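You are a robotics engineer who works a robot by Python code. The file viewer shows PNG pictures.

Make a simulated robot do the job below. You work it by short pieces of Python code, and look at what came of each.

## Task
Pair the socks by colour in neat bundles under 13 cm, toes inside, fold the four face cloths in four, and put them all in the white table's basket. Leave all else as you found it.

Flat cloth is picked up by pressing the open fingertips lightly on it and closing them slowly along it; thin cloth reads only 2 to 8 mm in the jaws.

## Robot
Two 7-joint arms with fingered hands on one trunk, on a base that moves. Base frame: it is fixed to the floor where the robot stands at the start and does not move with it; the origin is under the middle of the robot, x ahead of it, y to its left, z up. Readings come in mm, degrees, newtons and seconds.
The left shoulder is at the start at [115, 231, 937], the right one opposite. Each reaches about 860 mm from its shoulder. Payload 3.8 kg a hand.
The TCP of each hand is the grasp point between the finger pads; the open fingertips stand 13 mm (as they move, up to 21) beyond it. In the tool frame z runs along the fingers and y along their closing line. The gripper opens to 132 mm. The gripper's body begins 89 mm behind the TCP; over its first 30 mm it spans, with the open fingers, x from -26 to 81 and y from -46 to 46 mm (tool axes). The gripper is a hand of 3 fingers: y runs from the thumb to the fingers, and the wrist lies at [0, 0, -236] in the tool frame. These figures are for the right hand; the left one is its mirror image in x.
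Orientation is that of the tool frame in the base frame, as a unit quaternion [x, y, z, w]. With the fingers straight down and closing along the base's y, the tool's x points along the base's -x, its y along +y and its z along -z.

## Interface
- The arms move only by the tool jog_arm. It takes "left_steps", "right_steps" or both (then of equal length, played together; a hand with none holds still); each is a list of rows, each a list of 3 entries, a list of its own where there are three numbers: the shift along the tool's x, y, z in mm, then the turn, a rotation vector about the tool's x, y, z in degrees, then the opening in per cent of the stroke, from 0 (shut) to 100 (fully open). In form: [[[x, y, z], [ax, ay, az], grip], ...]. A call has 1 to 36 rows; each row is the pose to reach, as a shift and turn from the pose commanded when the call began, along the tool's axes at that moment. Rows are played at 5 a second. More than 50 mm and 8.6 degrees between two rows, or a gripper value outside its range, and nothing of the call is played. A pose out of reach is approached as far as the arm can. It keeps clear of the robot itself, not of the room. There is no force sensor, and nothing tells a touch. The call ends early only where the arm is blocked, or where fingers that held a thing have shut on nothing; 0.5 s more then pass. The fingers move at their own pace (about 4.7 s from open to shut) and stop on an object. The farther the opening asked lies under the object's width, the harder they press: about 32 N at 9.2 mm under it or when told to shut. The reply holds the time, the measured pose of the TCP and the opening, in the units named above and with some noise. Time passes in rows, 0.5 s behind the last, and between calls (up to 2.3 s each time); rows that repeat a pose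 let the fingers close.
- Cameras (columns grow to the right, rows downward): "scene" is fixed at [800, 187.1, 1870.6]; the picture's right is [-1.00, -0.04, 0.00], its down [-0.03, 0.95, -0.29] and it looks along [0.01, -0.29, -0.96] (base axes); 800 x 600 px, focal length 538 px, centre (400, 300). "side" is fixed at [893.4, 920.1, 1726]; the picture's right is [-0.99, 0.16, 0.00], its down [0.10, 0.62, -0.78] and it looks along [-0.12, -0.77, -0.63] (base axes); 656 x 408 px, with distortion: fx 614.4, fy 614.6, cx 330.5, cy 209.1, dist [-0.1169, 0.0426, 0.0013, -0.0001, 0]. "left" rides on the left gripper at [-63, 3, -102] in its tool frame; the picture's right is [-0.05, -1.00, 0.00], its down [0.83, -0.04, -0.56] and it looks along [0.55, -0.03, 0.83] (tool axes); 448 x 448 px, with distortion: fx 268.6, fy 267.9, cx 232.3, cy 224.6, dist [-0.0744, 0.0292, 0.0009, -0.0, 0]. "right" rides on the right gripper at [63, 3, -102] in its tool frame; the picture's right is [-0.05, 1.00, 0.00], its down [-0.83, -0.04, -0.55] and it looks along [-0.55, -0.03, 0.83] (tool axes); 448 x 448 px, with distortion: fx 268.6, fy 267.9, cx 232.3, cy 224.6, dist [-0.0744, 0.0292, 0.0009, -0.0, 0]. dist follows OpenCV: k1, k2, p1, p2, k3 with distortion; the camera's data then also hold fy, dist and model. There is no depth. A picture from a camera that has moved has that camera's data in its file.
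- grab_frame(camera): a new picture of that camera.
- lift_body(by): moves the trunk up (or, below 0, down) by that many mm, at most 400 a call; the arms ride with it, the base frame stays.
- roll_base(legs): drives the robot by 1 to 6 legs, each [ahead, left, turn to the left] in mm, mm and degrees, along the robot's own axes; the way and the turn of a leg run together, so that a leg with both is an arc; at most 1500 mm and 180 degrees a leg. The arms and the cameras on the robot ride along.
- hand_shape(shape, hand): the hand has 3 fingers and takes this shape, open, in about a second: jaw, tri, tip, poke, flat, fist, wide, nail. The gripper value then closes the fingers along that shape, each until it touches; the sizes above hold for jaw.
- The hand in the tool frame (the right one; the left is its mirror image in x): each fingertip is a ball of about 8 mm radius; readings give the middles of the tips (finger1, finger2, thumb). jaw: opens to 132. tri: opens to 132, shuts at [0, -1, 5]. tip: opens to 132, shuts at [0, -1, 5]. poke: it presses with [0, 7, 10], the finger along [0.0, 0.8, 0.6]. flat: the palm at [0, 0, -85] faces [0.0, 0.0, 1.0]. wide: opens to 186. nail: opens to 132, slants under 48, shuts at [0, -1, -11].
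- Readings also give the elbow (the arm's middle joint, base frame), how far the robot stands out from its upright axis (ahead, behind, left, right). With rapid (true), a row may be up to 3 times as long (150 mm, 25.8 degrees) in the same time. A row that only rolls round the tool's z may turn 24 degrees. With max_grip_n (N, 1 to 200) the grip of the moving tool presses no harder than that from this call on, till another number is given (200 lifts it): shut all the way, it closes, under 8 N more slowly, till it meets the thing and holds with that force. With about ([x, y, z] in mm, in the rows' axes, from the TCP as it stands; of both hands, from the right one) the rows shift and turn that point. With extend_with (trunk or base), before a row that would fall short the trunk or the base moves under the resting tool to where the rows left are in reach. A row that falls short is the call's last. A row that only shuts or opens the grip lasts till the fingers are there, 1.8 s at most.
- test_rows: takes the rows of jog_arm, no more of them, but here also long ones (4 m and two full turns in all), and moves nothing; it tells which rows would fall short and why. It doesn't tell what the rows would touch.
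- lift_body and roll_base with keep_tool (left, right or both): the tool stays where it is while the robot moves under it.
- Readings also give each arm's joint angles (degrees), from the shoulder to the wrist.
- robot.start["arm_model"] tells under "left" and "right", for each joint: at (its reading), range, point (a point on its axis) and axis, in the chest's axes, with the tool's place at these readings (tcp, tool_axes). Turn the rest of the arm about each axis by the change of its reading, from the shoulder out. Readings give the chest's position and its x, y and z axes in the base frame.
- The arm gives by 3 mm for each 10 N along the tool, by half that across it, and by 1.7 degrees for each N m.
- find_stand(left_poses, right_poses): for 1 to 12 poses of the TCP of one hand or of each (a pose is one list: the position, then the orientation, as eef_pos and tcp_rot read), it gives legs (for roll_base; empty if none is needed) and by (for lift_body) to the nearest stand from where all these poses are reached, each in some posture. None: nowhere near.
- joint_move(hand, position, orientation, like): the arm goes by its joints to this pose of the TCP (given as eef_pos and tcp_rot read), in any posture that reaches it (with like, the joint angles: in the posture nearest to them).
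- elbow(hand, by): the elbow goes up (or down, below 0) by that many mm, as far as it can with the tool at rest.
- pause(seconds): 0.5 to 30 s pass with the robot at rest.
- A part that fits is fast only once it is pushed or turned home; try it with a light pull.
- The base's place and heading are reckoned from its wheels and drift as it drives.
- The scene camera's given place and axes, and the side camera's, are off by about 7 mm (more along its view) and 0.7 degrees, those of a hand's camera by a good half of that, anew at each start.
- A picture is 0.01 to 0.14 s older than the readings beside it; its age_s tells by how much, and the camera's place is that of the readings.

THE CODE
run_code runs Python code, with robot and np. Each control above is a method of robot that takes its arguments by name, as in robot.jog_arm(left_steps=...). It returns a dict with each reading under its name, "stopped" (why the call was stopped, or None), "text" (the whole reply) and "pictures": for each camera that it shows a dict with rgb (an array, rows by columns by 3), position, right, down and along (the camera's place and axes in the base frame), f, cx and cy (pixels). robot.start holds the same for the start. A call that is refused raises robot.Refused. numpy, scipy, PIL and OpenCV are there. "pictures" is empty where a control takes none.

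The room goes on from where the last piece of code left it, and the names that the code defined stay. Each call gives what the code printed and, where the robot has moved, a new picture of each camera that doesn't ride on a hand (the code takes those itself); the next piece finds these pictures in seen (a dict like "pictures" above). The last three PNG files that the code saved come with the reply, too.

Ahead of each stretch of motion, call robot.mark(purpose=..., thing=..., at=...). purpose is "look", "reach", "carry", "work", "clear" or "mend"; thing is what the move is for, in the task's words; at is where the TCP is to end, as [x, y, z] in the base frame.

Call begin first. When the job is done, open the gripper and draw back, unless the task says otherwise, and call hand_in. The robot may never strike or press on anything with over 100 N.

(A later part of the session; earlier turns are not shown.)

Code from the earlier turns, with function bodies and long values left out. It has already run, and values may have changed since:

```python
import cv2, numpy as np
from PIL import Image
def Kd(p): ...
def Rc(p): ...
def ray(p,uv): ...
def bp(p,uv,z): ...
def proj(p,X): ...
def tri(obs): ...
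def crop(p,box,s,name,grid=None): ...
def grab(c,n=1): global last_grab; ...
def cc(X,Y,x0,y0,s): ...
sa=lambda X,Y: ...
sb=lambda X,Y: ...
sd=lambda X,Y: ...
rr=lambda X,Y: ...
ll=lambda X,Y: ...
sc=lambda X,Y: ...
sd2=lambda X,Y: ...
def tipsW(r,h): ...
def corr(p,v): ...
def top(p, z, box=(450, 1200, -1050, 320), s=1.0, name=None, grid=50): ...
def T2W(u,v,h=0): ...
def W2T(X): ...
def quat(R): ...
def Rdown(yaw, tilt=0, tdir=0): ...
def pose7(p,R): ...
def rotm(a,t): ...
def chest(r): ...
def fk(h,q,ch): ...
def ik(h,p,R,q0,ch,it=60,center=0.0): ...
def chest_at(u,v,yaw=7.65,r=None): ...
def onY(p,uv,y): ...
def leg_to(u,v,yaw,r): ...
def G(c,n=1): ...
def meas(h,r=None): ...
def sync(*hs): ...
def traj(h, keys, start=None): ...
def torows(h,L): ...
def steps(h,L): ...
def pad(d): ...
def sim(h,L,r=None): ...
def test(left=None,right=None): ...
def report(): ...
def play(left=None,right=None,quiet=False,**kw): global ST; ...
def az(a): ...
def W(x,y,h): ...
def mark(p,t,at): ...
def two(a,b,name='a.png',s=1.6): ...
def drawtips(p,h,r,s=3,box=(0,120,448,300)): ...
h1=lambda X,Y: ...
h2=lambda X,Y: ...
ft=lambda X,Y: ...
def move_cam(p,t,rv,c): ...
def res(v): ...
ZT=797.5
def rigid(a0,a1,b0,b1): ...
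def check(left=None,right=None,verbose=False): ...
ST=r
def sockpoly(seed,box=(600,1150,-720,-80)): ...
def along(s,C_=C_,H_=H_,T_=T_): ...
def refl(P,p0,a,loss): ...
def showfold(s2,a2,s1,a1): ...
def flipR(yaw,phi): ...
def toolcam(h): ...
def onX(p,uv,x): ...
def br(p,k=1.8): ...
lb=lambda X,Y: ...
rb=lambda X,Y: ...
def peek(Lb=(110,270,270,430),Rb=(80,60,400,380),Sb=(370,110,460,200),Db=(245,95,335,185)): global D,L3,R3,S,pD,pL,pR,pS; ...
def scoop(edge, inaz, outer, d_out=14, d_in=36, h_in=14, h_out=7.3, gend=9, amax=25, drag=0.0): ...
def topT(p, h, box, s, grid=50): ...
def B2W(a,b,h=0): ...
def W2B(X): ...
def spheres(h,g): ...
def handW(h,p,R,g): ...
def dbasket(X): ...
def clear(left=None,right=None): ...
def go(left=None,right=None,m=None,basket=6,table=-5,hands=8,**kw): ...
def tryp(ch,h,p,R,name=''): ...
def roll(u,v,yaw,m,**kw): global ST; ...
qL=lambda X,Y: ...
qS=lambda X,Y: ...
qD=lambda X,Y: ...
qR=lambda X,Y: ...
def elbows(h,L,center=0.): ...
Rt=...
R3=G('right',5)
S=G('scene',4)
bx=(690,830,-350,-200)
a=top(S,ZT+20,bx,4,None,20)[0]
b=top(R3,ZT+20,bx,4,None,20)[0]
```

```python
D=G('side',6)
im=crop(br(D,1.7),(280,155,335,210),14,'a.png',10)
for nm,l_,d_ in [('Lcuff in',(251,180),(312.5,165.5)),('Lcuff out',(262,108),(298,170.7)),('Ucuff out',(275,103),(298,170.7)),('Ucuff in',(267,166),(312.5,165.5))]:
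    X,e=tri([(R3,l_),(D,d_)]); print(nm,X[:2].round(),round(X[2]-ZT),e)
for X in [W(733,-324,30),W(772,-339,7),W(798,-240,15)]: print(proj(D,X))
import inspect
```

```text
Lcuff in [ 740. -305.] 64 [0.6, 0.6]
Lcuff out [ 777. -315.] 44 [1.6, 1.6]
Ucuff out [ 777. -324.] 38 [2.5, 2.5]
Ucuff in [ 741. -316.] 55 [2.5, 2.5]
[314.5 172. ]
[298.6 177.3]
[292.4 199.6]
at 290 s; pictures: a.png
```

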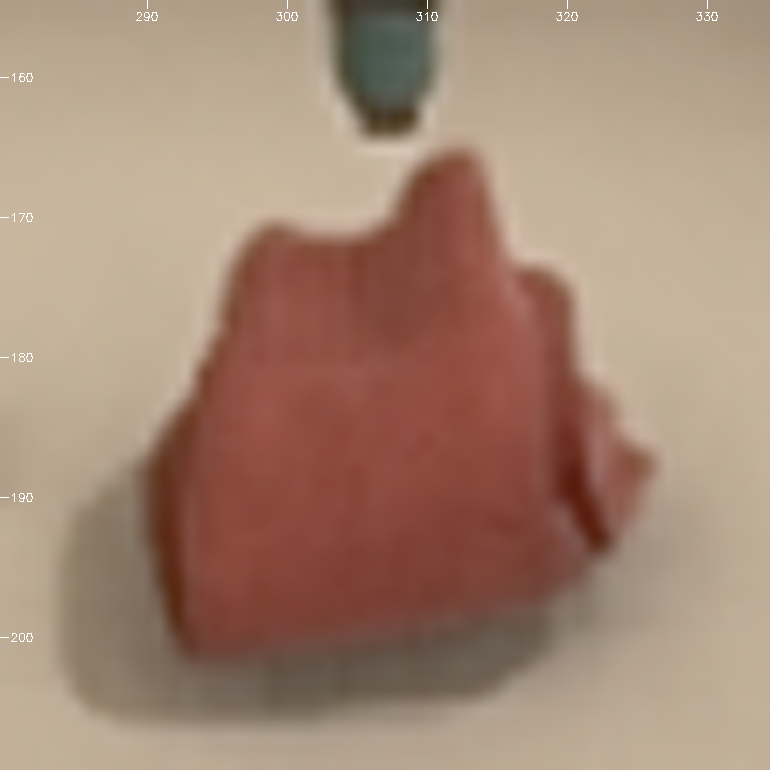

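```python
Rp=Rdown(176,36,86)
Rt=traj('right',[(4,W(752,-362,96),Rdown(176,22,86),60),(4,W(747,-366,56),Rp,48)])
Rl=Rdown(-2,42,268)
Lt=traj('left',[(7,W(750,-130,120),Rdown(-2,30,268),14),(5,W(765,-205,52),Rl,6),(3,W(765,-222,30),Rl,6)])
elbows('right',Rt); elbows('left',Lt)
print(clear(Lt,Rt))
r=go(None,Rt,('mend','red socks'))
peek(Lb=(0,0,448,448),Rb=(40,40,300,300),Sb=(380,190,480,300),Db=(270,150,370,245))
```

```text
right lowest elbow 7 [   -4.1 -1046.4   352.8] [115.  86. -98. 127. -74.  35. -23.] max err 0.0
left lowest elbow 14 [  76.3 -123.5  223.8] [ 88.  61. -63. 105. -71.  55. -46.] max err 0.0
{'basket': (221.6, 7, 'right'), 'table': (10.9, 14, 'left'), 'knuckle': (13.7, 14, 'left'), 'wall': (310.7, 11, 'left'), 'hands': (89.9, 14)}
clear {'basket': (221.6, 7, 'right'), 'table': (25.1, 7, 'right'), 'knuckle': (32.9, 7, 'right'), 'wall': (352.9, 0, 'right'), 'hands': (391.1, 0)}
left T [ 158.8 -109.9  190.1] W [659.5 190.  987.6] err [-0.5  0.   0.1] rot 0.1 w 35.6 tips [[-11.4, 26.0, 5.5], [12.3, 25.9, 5.8], [0.3, -26.8, 4.2]] q [ 98. 110. -59. 106. -71.  98. -73.] elb [371.0, 251.0, 1176.0]
right T [ 171.3 -672.3   56.3] W [ 746.8 -365.7  853.8] err [-0.2  0.3  0.3] rot 0.2 w 48.8 tips [[11.1, 31.9, 5.0], [-11.9, 31.9, 4.9], [-0.2, -33.2, 3.9]] q [113.  86. -96. 127. -75.  36. -23.] elb [623.1, -761.0, 1147.0]
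t 292.2 chest [335.3, -297.4, 1077.0]
at 292 s; pictures: scene, side, a.png, b.png
```

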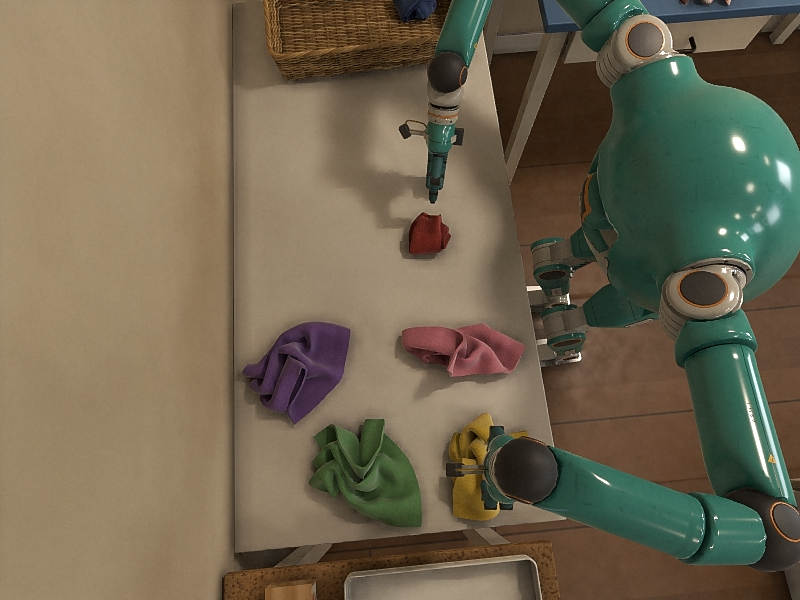

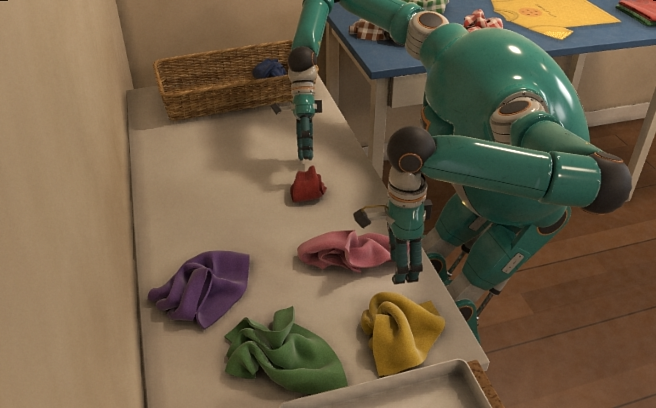

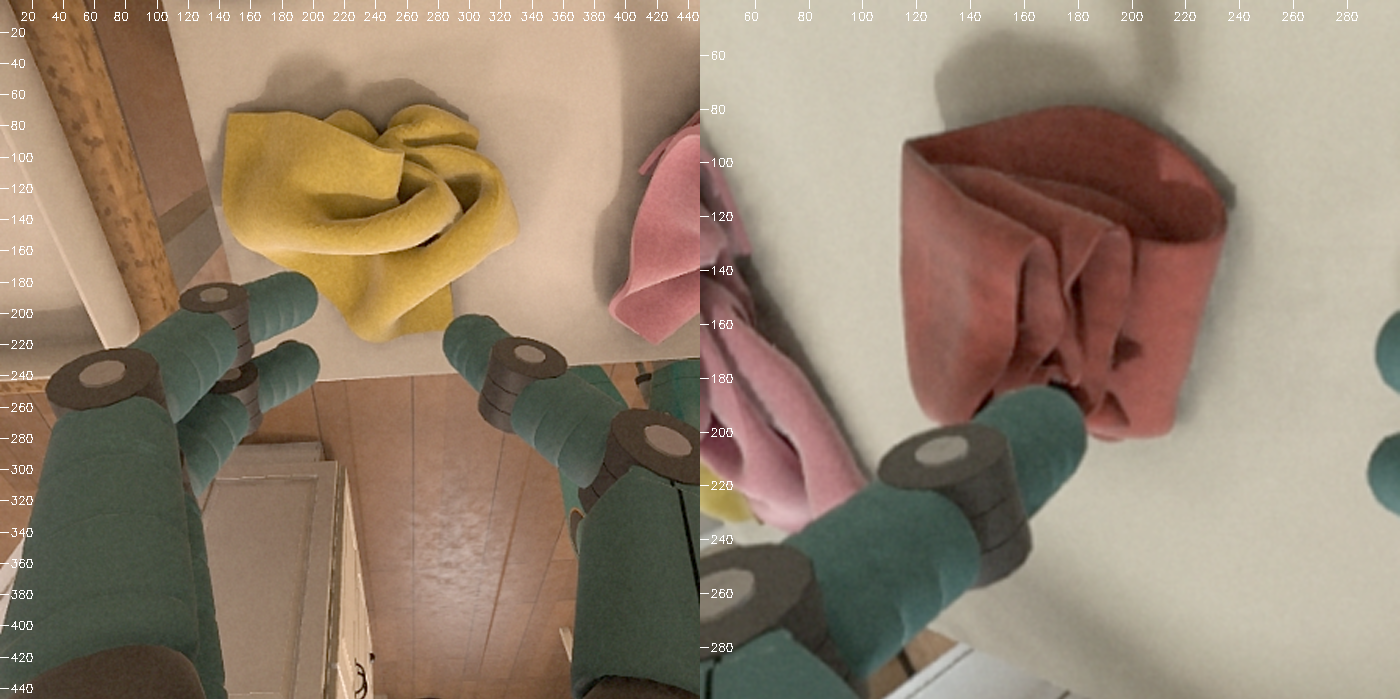

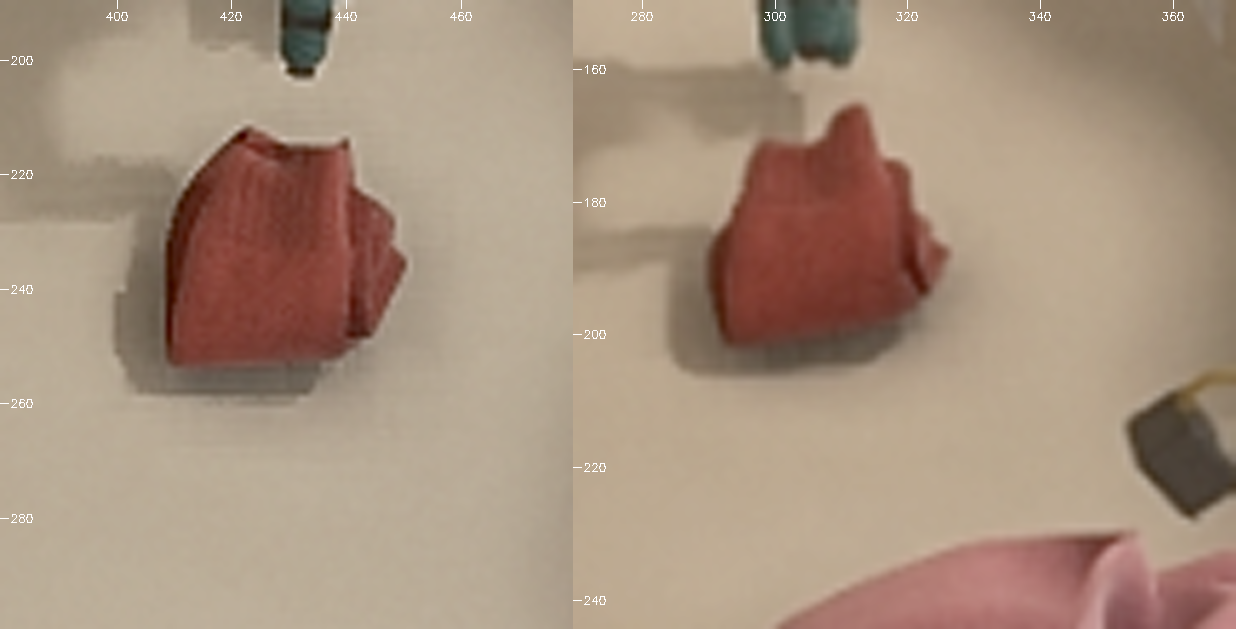

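```python
R4=G('right',8)
im=crop(br(R4,1.9),(105,70,245,215),7,'a.png',20)
# epipolar ray of the pointed bit seen in the earlier picture
R_old=None
for h in (20,25,30,35,40,45,50,55):
    X={20:(727,-326.5),25:(730,-325),30:(733,-324),35:(736.3,-323),40:(739.6,-322),45:(743,-321),50:(746,-320),55:(749.5,-319)}[h]
    uv=proj(R4,W(X[0],X[1],h)); print(h,uv)
    cv2.circle(im,(int((uv[0]-105+.5)*7),int((uv[1]-70+.5)*7)),3,(255,255,0),-1)
Image.fromarray(im).save('a.png')
```

```text
20 [222.7 194.3]
25 [215.4 192.9]
30 [208.5 191.5]
35 [201.1 189.6]
40 [193.3 187.6]
45 [185.  185.4]
50 [176.4 183.7]
55 [167.2 181. ]
at 292 s; pictures: a.png
```

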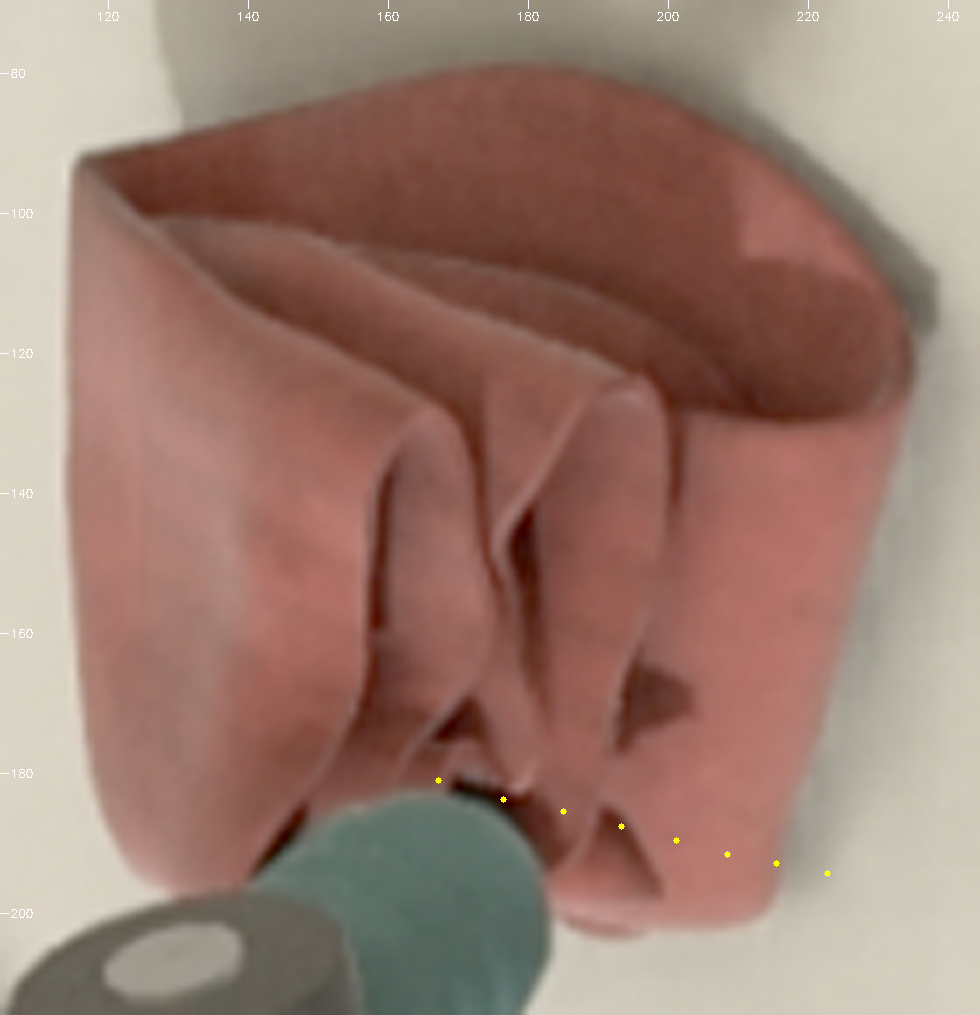

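```python
Rl=Rdown(-2,44,268)
Lt=traj('left',[(7,W(750,-120,120),Rdown(-2,30,268),14),(4,W(762,-200,50),Rl,6),(3,W(762,-222,29),Rl,6)])
Rp=Rdown(170,36,80)
Rt=traj('right',[(6,W(730,-350,64),Rp,56),(8,W(726,-322,62),Rp,56),(6,W(736,-262,62),Rp,56)])
elbows('right',Rt); elbows('left',Lt)
r=go(Lt,Rt,('work','red socks'))
peek(Lb=(100,100,400,400),Rb=(100,40,400,340),Sb=(380,190,480,300),Db=(270,150,370,245))
```

```text
right lowest elbow 19 [  70.1 -976.8  349. ] [ 118.   68.  -95.  127. -100.   36.   18.] max err 0.0
left lowest elbow 13 [  72.1 -118.9  220.9] [ 87.  61. -63. 105. -70.  53. -48.] max err 0.0
clear {'basket': (224.4, 0, 'right'), 'table': (9.8, 19, 'left'), 'knuckle': (11.7, 13, 'left'), 'wall': (312.5, 10, 'left'), 'hands': (3.5, 19)}
Traceback (most recent call last):
  File "code115", line 6, in <module>
    r=go(Lt,Rt,('work','red socks'))
  File "code44", line 41, in go
    assert c['basket'][0]>=basket and c['table'][0]>=table and c['knuckle'][0]>=-1 and c['wall'][0]>15 and c['hands'][0]>=hands,'too close'
           ^^^^^^^^^^^^^^^^^^^^^^^^^^^^^^^^^^^^^^^^^^^^^^^^^^^^^^^^^^^^^^^^^^^^^^^^^^^^^^^^^^^^^^^^^^^^^^^^^^^^^^^^^^^^^^^^^^^^
AssertionError: too close
at 292 s; pictures: none, as the robot has not moved
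```

```python
Rl=Rdown(-2,54,268)
Lt=traj('left',[(7,W(755,-120,120),Rdown(-2,36,268),14),(4,W(770,-200,52),Rl,4),(3,W(772,-222,29),Rl,4)])
Rt=traj('right',[(6,W(730,-350,64),Rp,56),(8,W(726,-322,62),Rp,56),(6,W(735,-264,62),Rp,56)])
elbows('left',Lt)
r=go(Lt,Rt,('work','red socks'))
peek(Lb=(100,100,400,400),Rb=(100,40,400,340),Sb=(380,190,480,300),Db=(270,150,370,245))
```

```text
left lowest elbow 13 [  61.7 -112.7  200.9] [ 82.  61. -61. 100. -58.  50. -62.] max err 0.0
clear {'basket': (224.4, 0, 'right'), 'table': (7.5, 13, 'left'), 'knuckle': (7.5, 13, 'left'), 'wall': (302.6, 10, 'left'), 'hands': (17.3, 19)}
Traceback (most recent call last):
  File "code116", line 5, in <module>
    r=go(Lt,Rt,('work','red socks'))
  File "code44", line 44, in go
    return play(left,right,**kw)
  File "code13", line 55, in play
    a,b=steps(h,d[h]); assert a<=49.9*lim and b<=8.55*lim,(h,a,b)
                              ^^^^^^^^^^^^^^^^^^^^^^^^^^^
AssertionError: ('left', np.float64(57.66467169539088), np.float64(5.150525094243756))
at 292 s; pictures: scene, side
```

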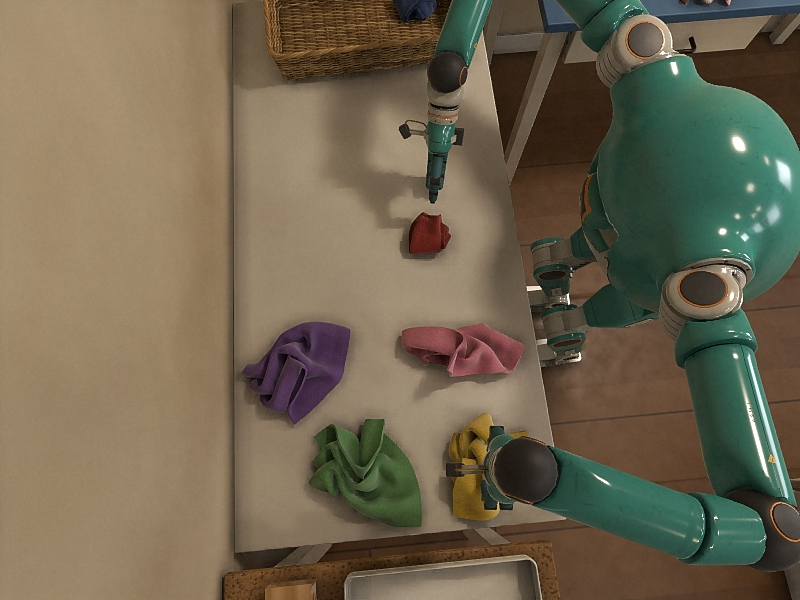

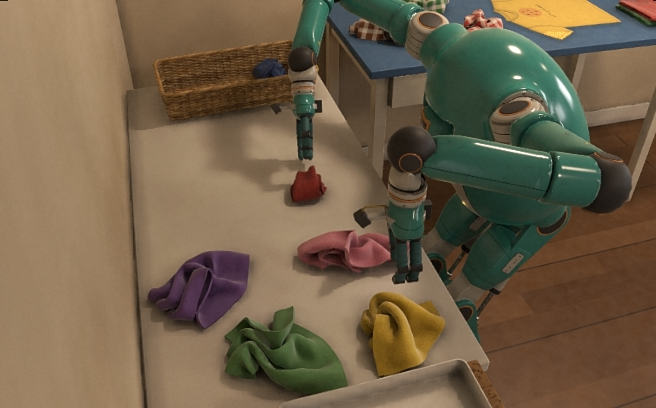

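```python
Lt=traj('left',[(9,W(755,-120,120),Rdown(-2,36,268),14),(3,W(770,-196,56),Rl,4),(3,W(772,-222,29),Rl,4)])
Rt=traj('right',[(7,W(730,-350,64),Rp,56),(8,W(726,-322,62),Rp,56),(6,W(735,-264,62),Rp,56)])
r=go(Lt,Rt,('work','red socks'))
peek(Lb=(100,100,400,400),Rb=(100,40,400,340),Sb=(380,190,480,300),Db=(270,150,370,245))
```

```text
clear {'basket': (223.9, 0, 'right'), 'table': (7.5, 14, 'left'), 'knuckle': (7.5, 14, 'left'), 'wall': (302.1, 11, 'left'), 'hands': (17.3, 20)}
left T [ 215.9 -533.3   28.9] W [ 772.5 -222.   826.4] err [ 0.5  0.  -0.1] rot 0.2 w 2.8 tips [[-11.7, 9.2, 5.3], [12.1, 10.6, 5.0], [-0.6, -11.2, 4.3]] q [ 82.  61. -62. 100. -58.  50. -62.] elb [563.9, 174.1, 1000.9]
right T [ 172.6 -569.5   62.3] W [ 734.4 -263.7  859.8] err [-0.6  0.3  0.3] rot 0.3 w 56.2 tips [[12.1, 34.1, 4.8], [-11.6, 34.7, 5.3], [0.3, -37.1, 4.5]] q [ 119.   68.  -96.  128. -100.   36.   18.] elb [686.1, -681.1, 1150.1]
t 296.6 chest [335.4, -297.3, 1077.0]
at 297 s; pictures: scene, side, a.png, b.png
```

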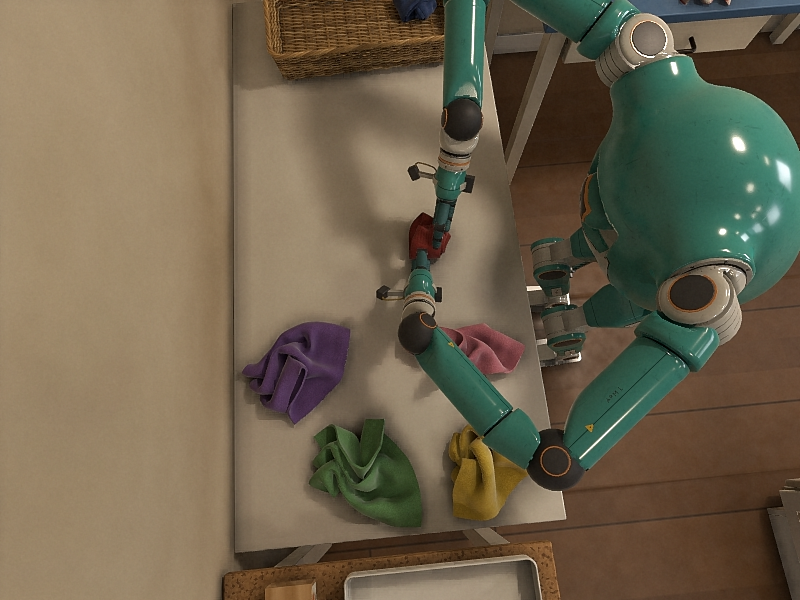

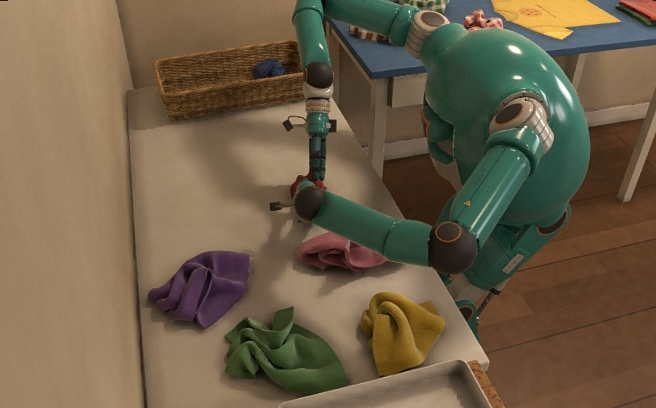

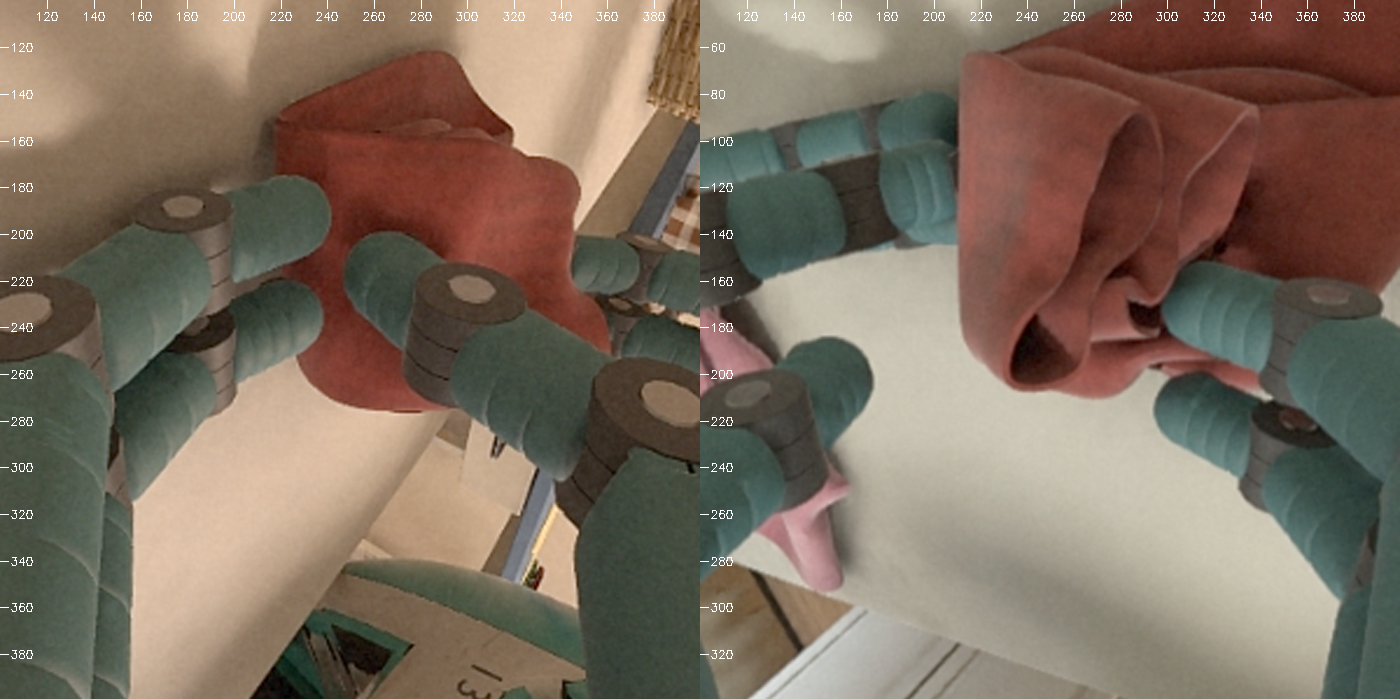

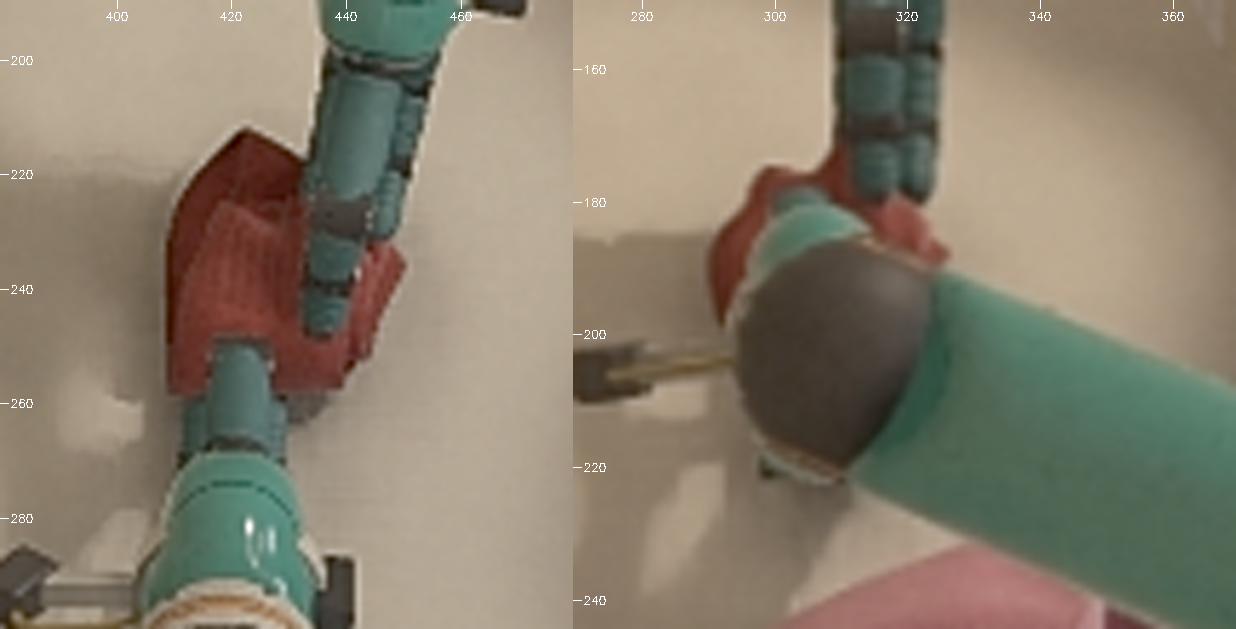

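```python
Rt=traj('right',[(4,W(738,-305,54),Rdown(173,22,83),56),(4,W(750,-350,46),Rdown(176,16,86),56),(2,W(752,-366,66),Rdown(176,14,86),62),(5,W(754,-320,122),Rdown(176,4,86),96)])
Lt=traj('left',[(3,W(772,-222,30),None,4),(3,W(768,-192,70),Rdown(-2,46,268),10),(9,W(660,0,200),Rdown(0,4,268),34)])
r=go(Lt,Rt,('work','red socks'))
peek(Lb=(0,0,448,448),Rb=(100,20,340,260),Sb=(380,190,480,300),Db=(270,150,370,245))
```

```text
clear {'basket': (275.7, 9, 'right'), 'table': (7.7, 0, 'left'), 'knuckle': (7.7, 0, 'left'), 'wall': (303.6, 2, 'left'), 'hands': (19.8, 0)}
left T [ 133.9 -298.4  200.6] W [659.9  -0.1 998.1] err [-0.1 -0.1  0.6] rot 0.3 w 32.0 tips [[-12.0, 25.7, 4.9], [11.7, 25.1, 6.0], [0.0, -26.2, 3.9]] q [114.  93. -61. 123. -64.  96. -37.] elb [462.0, 233.0, 1173.2]
right T [ 184.1 -627.1  122.4] W [ 753.4 -319.2  919.9] err [-0.6  0.8  0.4] rot 0.3 w 90.2 tips [[12.0, 55.8, 4.8], [-11.9, 56.3, 5.1], [0.2, -57.7, 4.2]] q [136.  60. -97. 112. -70.  72.  -2.] elb [690.0, -622.0, 1219.0]
t 300.2 chest [335.4, -297.5, 1076.9]
at 300 s; pictures: scene, side, a.png, b.png
```

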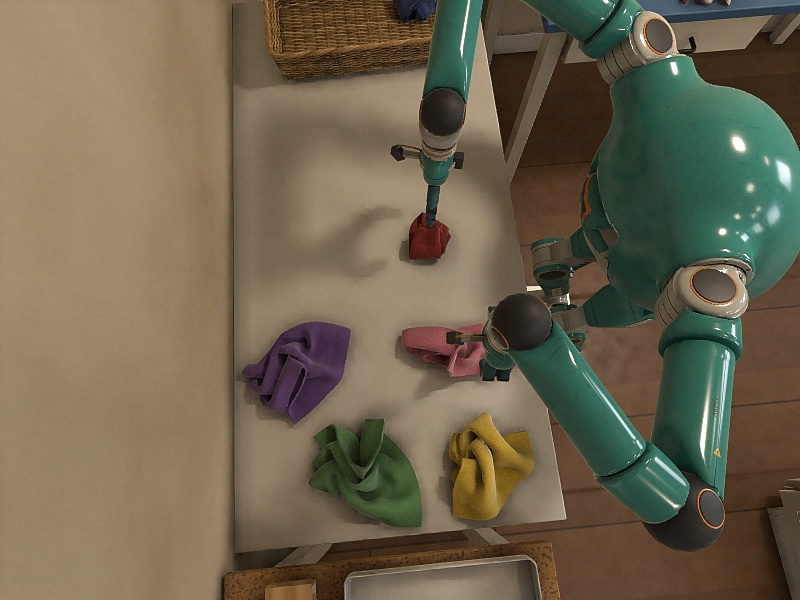

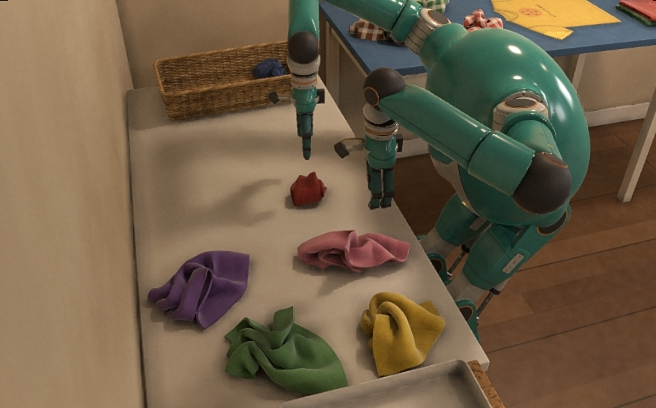

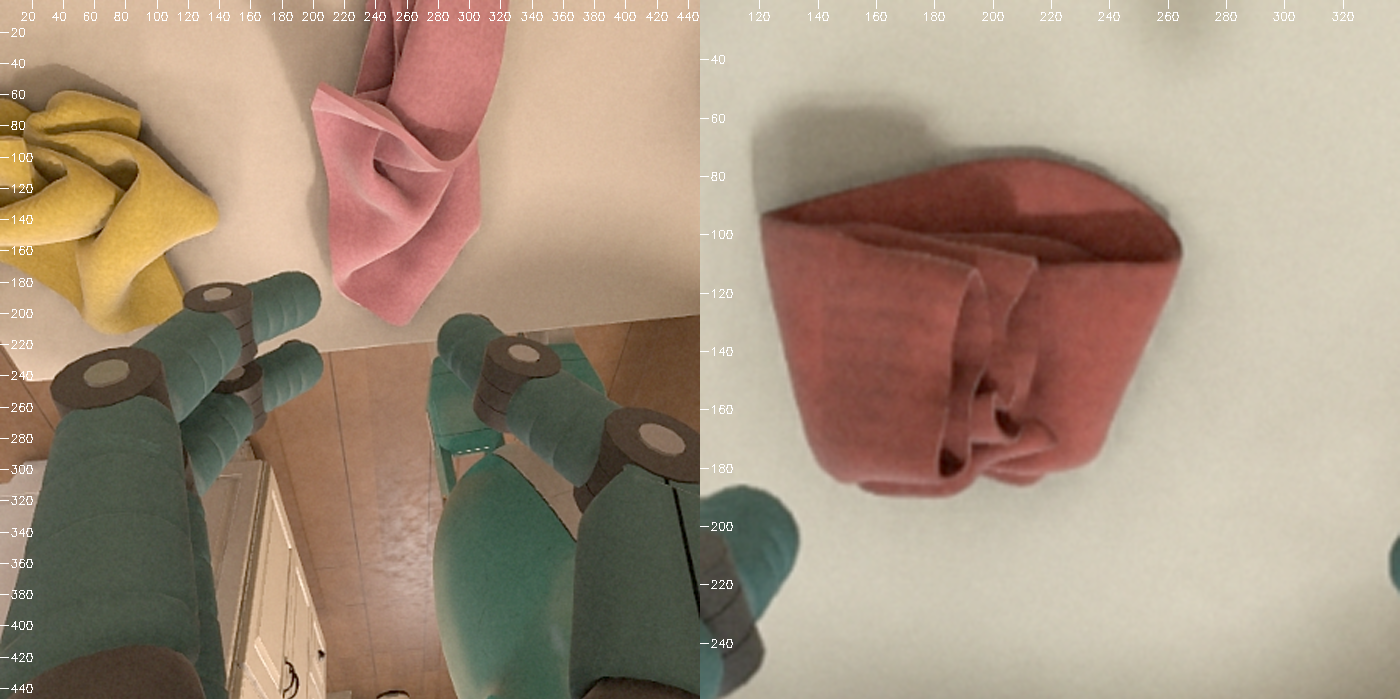

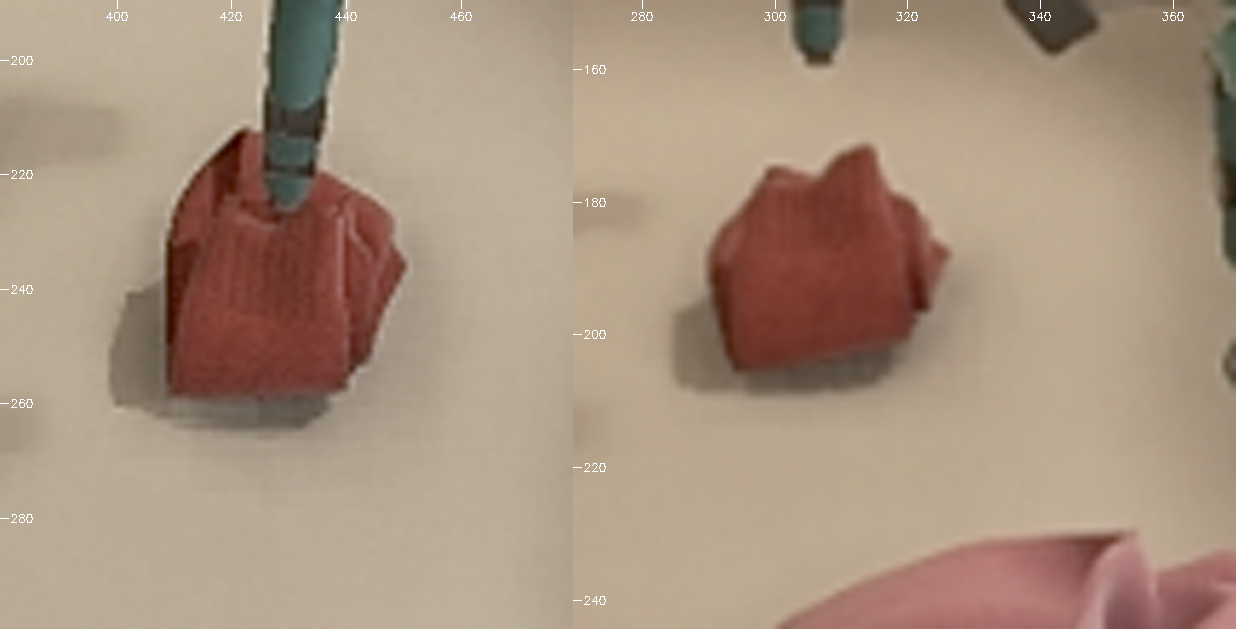

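```python
R3=G('right',6); S=G('scene',6); D=G('side',6)
a=crop(br(R3,1.8),(115,65,275,200),6,'a.png',20)
a=crop(br(S,1.8),(400,205,460,265),12,'b.png',10); b=crop(br(D,1.8),(280,160,340,220),12,'b.png',10); Image.fromarray(np.hstack([a,b])).save('b.png')
for nm,l_,s_,d_ in [('Lcuff in',(186,183),(439,226.5),(313.5,171.5)),('Lcuff out',(193,112),(418,227.5),(298.5,176.5)),('Ucuff out',(215,108),(418.5,223.5),(299.5,175)),('horn',(222,170),(440.5,223),(318,179))]:
    X,e=tri([(R3,l_),(S,s_),(D,d_)]); print(nm,X[:2].round(),round(X[2]-ZT),e)
ch=chest(ST)
for nm,p,R in [('grip',W(766,-285,50),Rdown(0,15,90)),('open',W(765,-175,45),Rdown(0,48,270)),('wrap',W(760,-335,45),Rdown(0,42,90)),('wrap50',W(760,-335,45),Rdown(0,50,90))]: tryp(ch,'left',p,R,nm)
```

```text
Lcuff in [ 739. -280.] 64 [0.2, 2.1, 1.9]
Lcuff out [ 779. -288.] 44 [2.0, 2.9, 3.0]
Ucuff out [ 777. -301.] 38 [3.5, 4.0, 5.1]
horn [ 730. -301.] 27 [2.2, 4.0, 3.3]
   grip          left   err    0 q [130.  24. -96.  83. -77.  87. -13.] elbow h 361
   open          left   err    0 q [ 91.  71. -71. 105. -54.  48. -62.] elbow h 260
   wrap          left   err    0 q [ 133.  -10. -109.   43.  -72.  108.  -25.] elbow h 309
   wrap50        left   err    0 q [ 129.  -20. -116.   25.  -75.  115.  -34.] elbow h 268
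at 300 s; pictures: a.png, b.png
```

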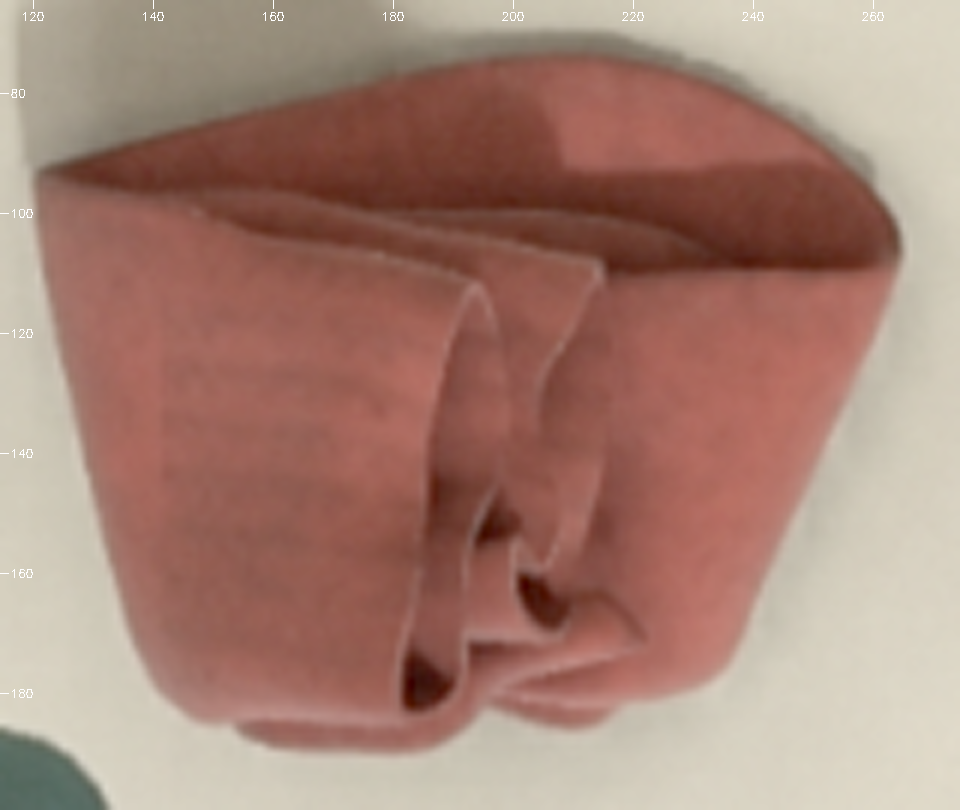

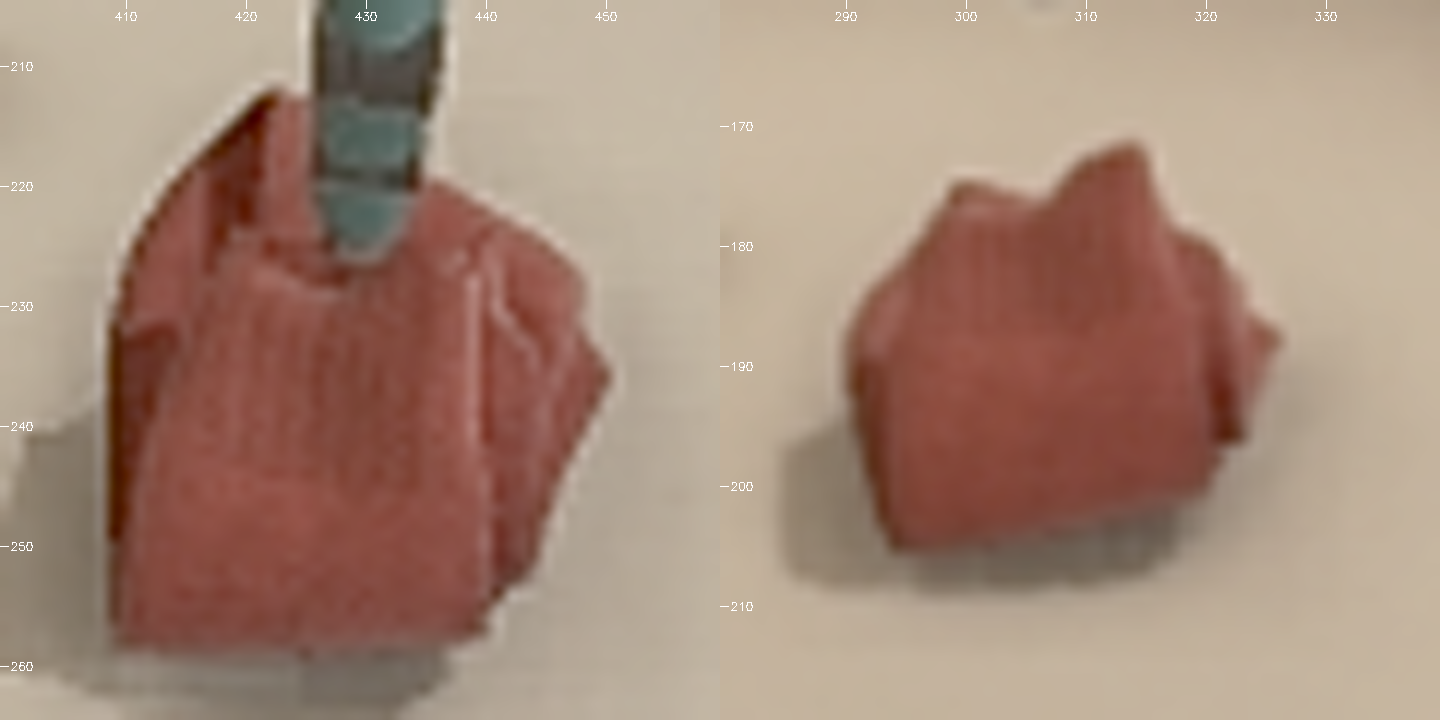

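```python
Rg=Rdown(0,28,90)
Rt=traj('right',[(7,W(748,-510,110),Rdown(176,20,86),36)])
Lt=traj('left',[(8,W(752,-250,135),Rdown(0,20,90),46),(4,W(768,-294,84),Rg,46),(3,W(768,-290,49.5),Rg,46)])
elbows('left',Lt); elbows('right',Rt)
r=go(Lt,Rt,('mend','red socks','left'))
peek(Lb=(100,80,380,360),Rb=(0,40,300,340),Sb=(380,190,480,300),Db=(270,150,370,245))
```

```text
left lowest elbow 14 [ 127.3 -421.8  310.5] [124.  13. -88.  71. -88. 106. -14.] max err 0.0
right lowest elbow 6 [  -91.7 -1081.7   378.6] [126. 103. -99. 125. -65.  63. -37.] max err 0.0
clear {'basket': (144.7, 6, 'right'), 'table': (22.5, 14, 'left'), 'knuckle': (33.0, 14, 'left'), 'wall': (337.6, 14, 'left'), 'hands': (57.4, 14)}
left T [ 202.5 -599.6   49.1] W [ 768.  -289.5  846.6] err [ 0.   0.5 -0.4] rot 0.3 w 43.4 tips [[-11.8, 29.7, 6.2], [12.1, 30.5, 5.4], [0.9, -31.7, 4.5]] q [130.  13. -96.  71. -79. 100. -15.] elb [665.0, -133.3, 1136.0]
right T [ 153.2 -815.3  110. ] W [ 747.9 -509.8  907.5] err [-0.1  0.2 -0. ] rot 0.2 w 35.6 tips [[12.1, 26.1, 5.2], [-12.3, 25.1, 5.2], [0.0, -26.7, 3.9]] q [ 127.  103. -100.  125.  -66.   63.  -37.] elb [539.9, -807.2, 1176.1]
t 303.6 chest [335.5, -297.6, 1076.4]
at 304 s; pictures: scene, side, a.png, b.png
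```

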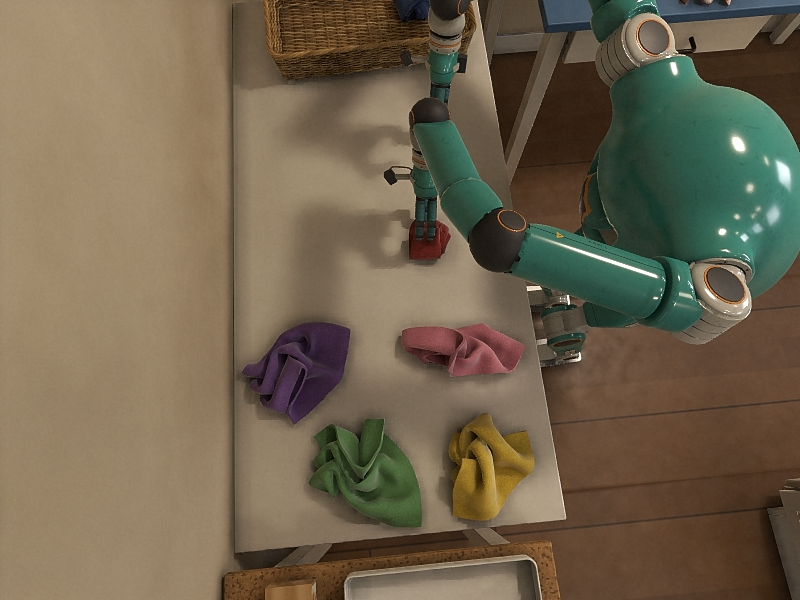

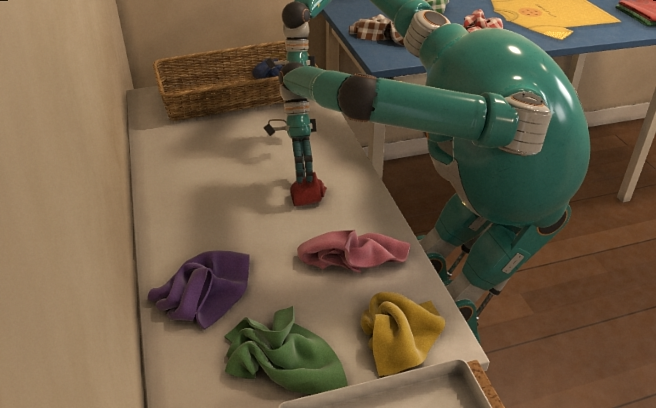

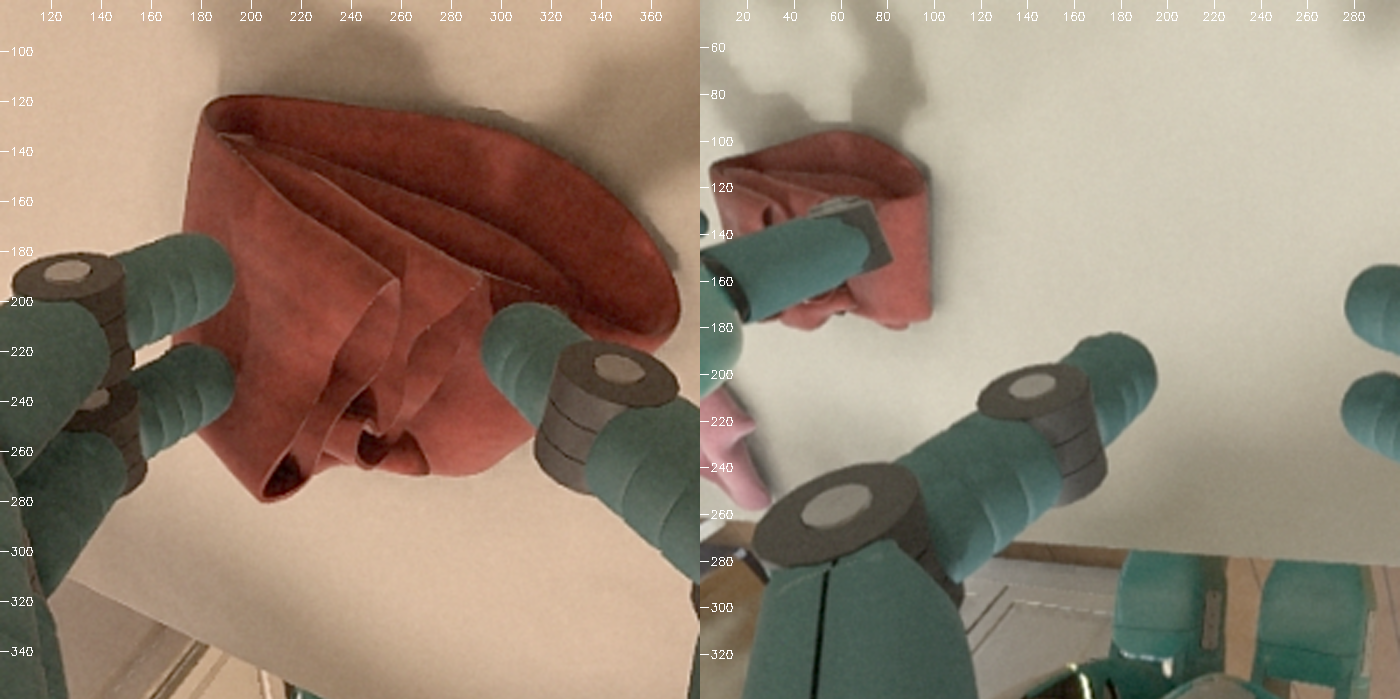

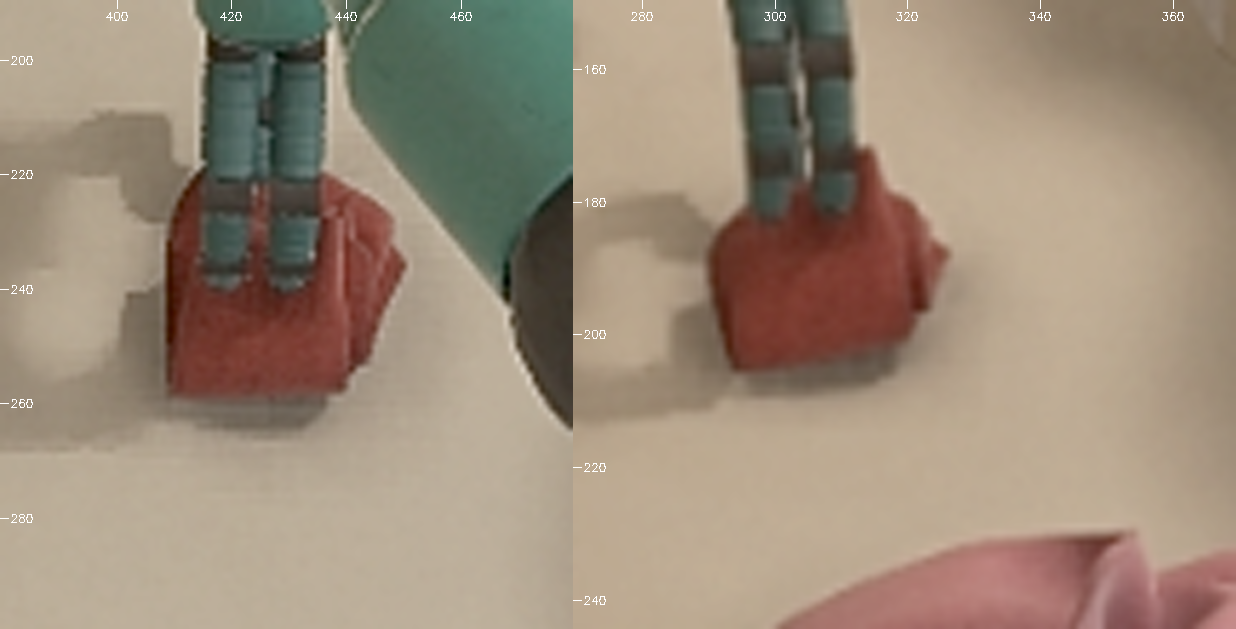

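```python
Lt=traj('left',[(2,W(767,-290,45),Rdown(0,30,90),42),(8,W(767,-283,44),Rdown(0,34,90),0),(2,None,None,0)])
r=go(Lt,None,('mend','red socks'))
peek(Lb=(100,80,380,360),Rb=(0,60,160,220),Sb=(380,190,480,300),Db=(270,150,370,245))
```

```text
clear {'basket': (144.7, 0, 'right'), 'table': (18.2, 1, 'left'), 'knuckle': (27.7, 1, 'left'), 'wall': (338.3, 0, 'left'), 'hands': (38.6, 11)}
left T [ 202.2 -593.3   44. ] W [ 766.9 -283.3  841.5] err [-0.1 -0.3  0. ] rot 0.2 w 0.0 tips [[-11.8, 4.2, 7.1], [12.1, 5.1, 6.6], [0.0, -9.2, 6.0]] q [ 130.    9. -100.   67.  -78.  102.  -16.] elb [660.0, -154.1, 1132.9]
right T [ 153.1 -815.3  109.9] W [ 747.8 -509.9  907.4] err [-0.2  0.1 -0.1] rot 0.2 w 35.6 tips [[12.1, 26.1, 5.2], [-12.3, 25.1, 5.2], [0.0, -26.7, 3.9]] q [ 127.  103. -100.  125.  -66.   63.  -37.] elb [540.2, -806.9, 1176.9]
t 306.5 chest [335.5, -297.8, 1077.3]
at 307 s; pictures: scene, side, a.png, b.png
```

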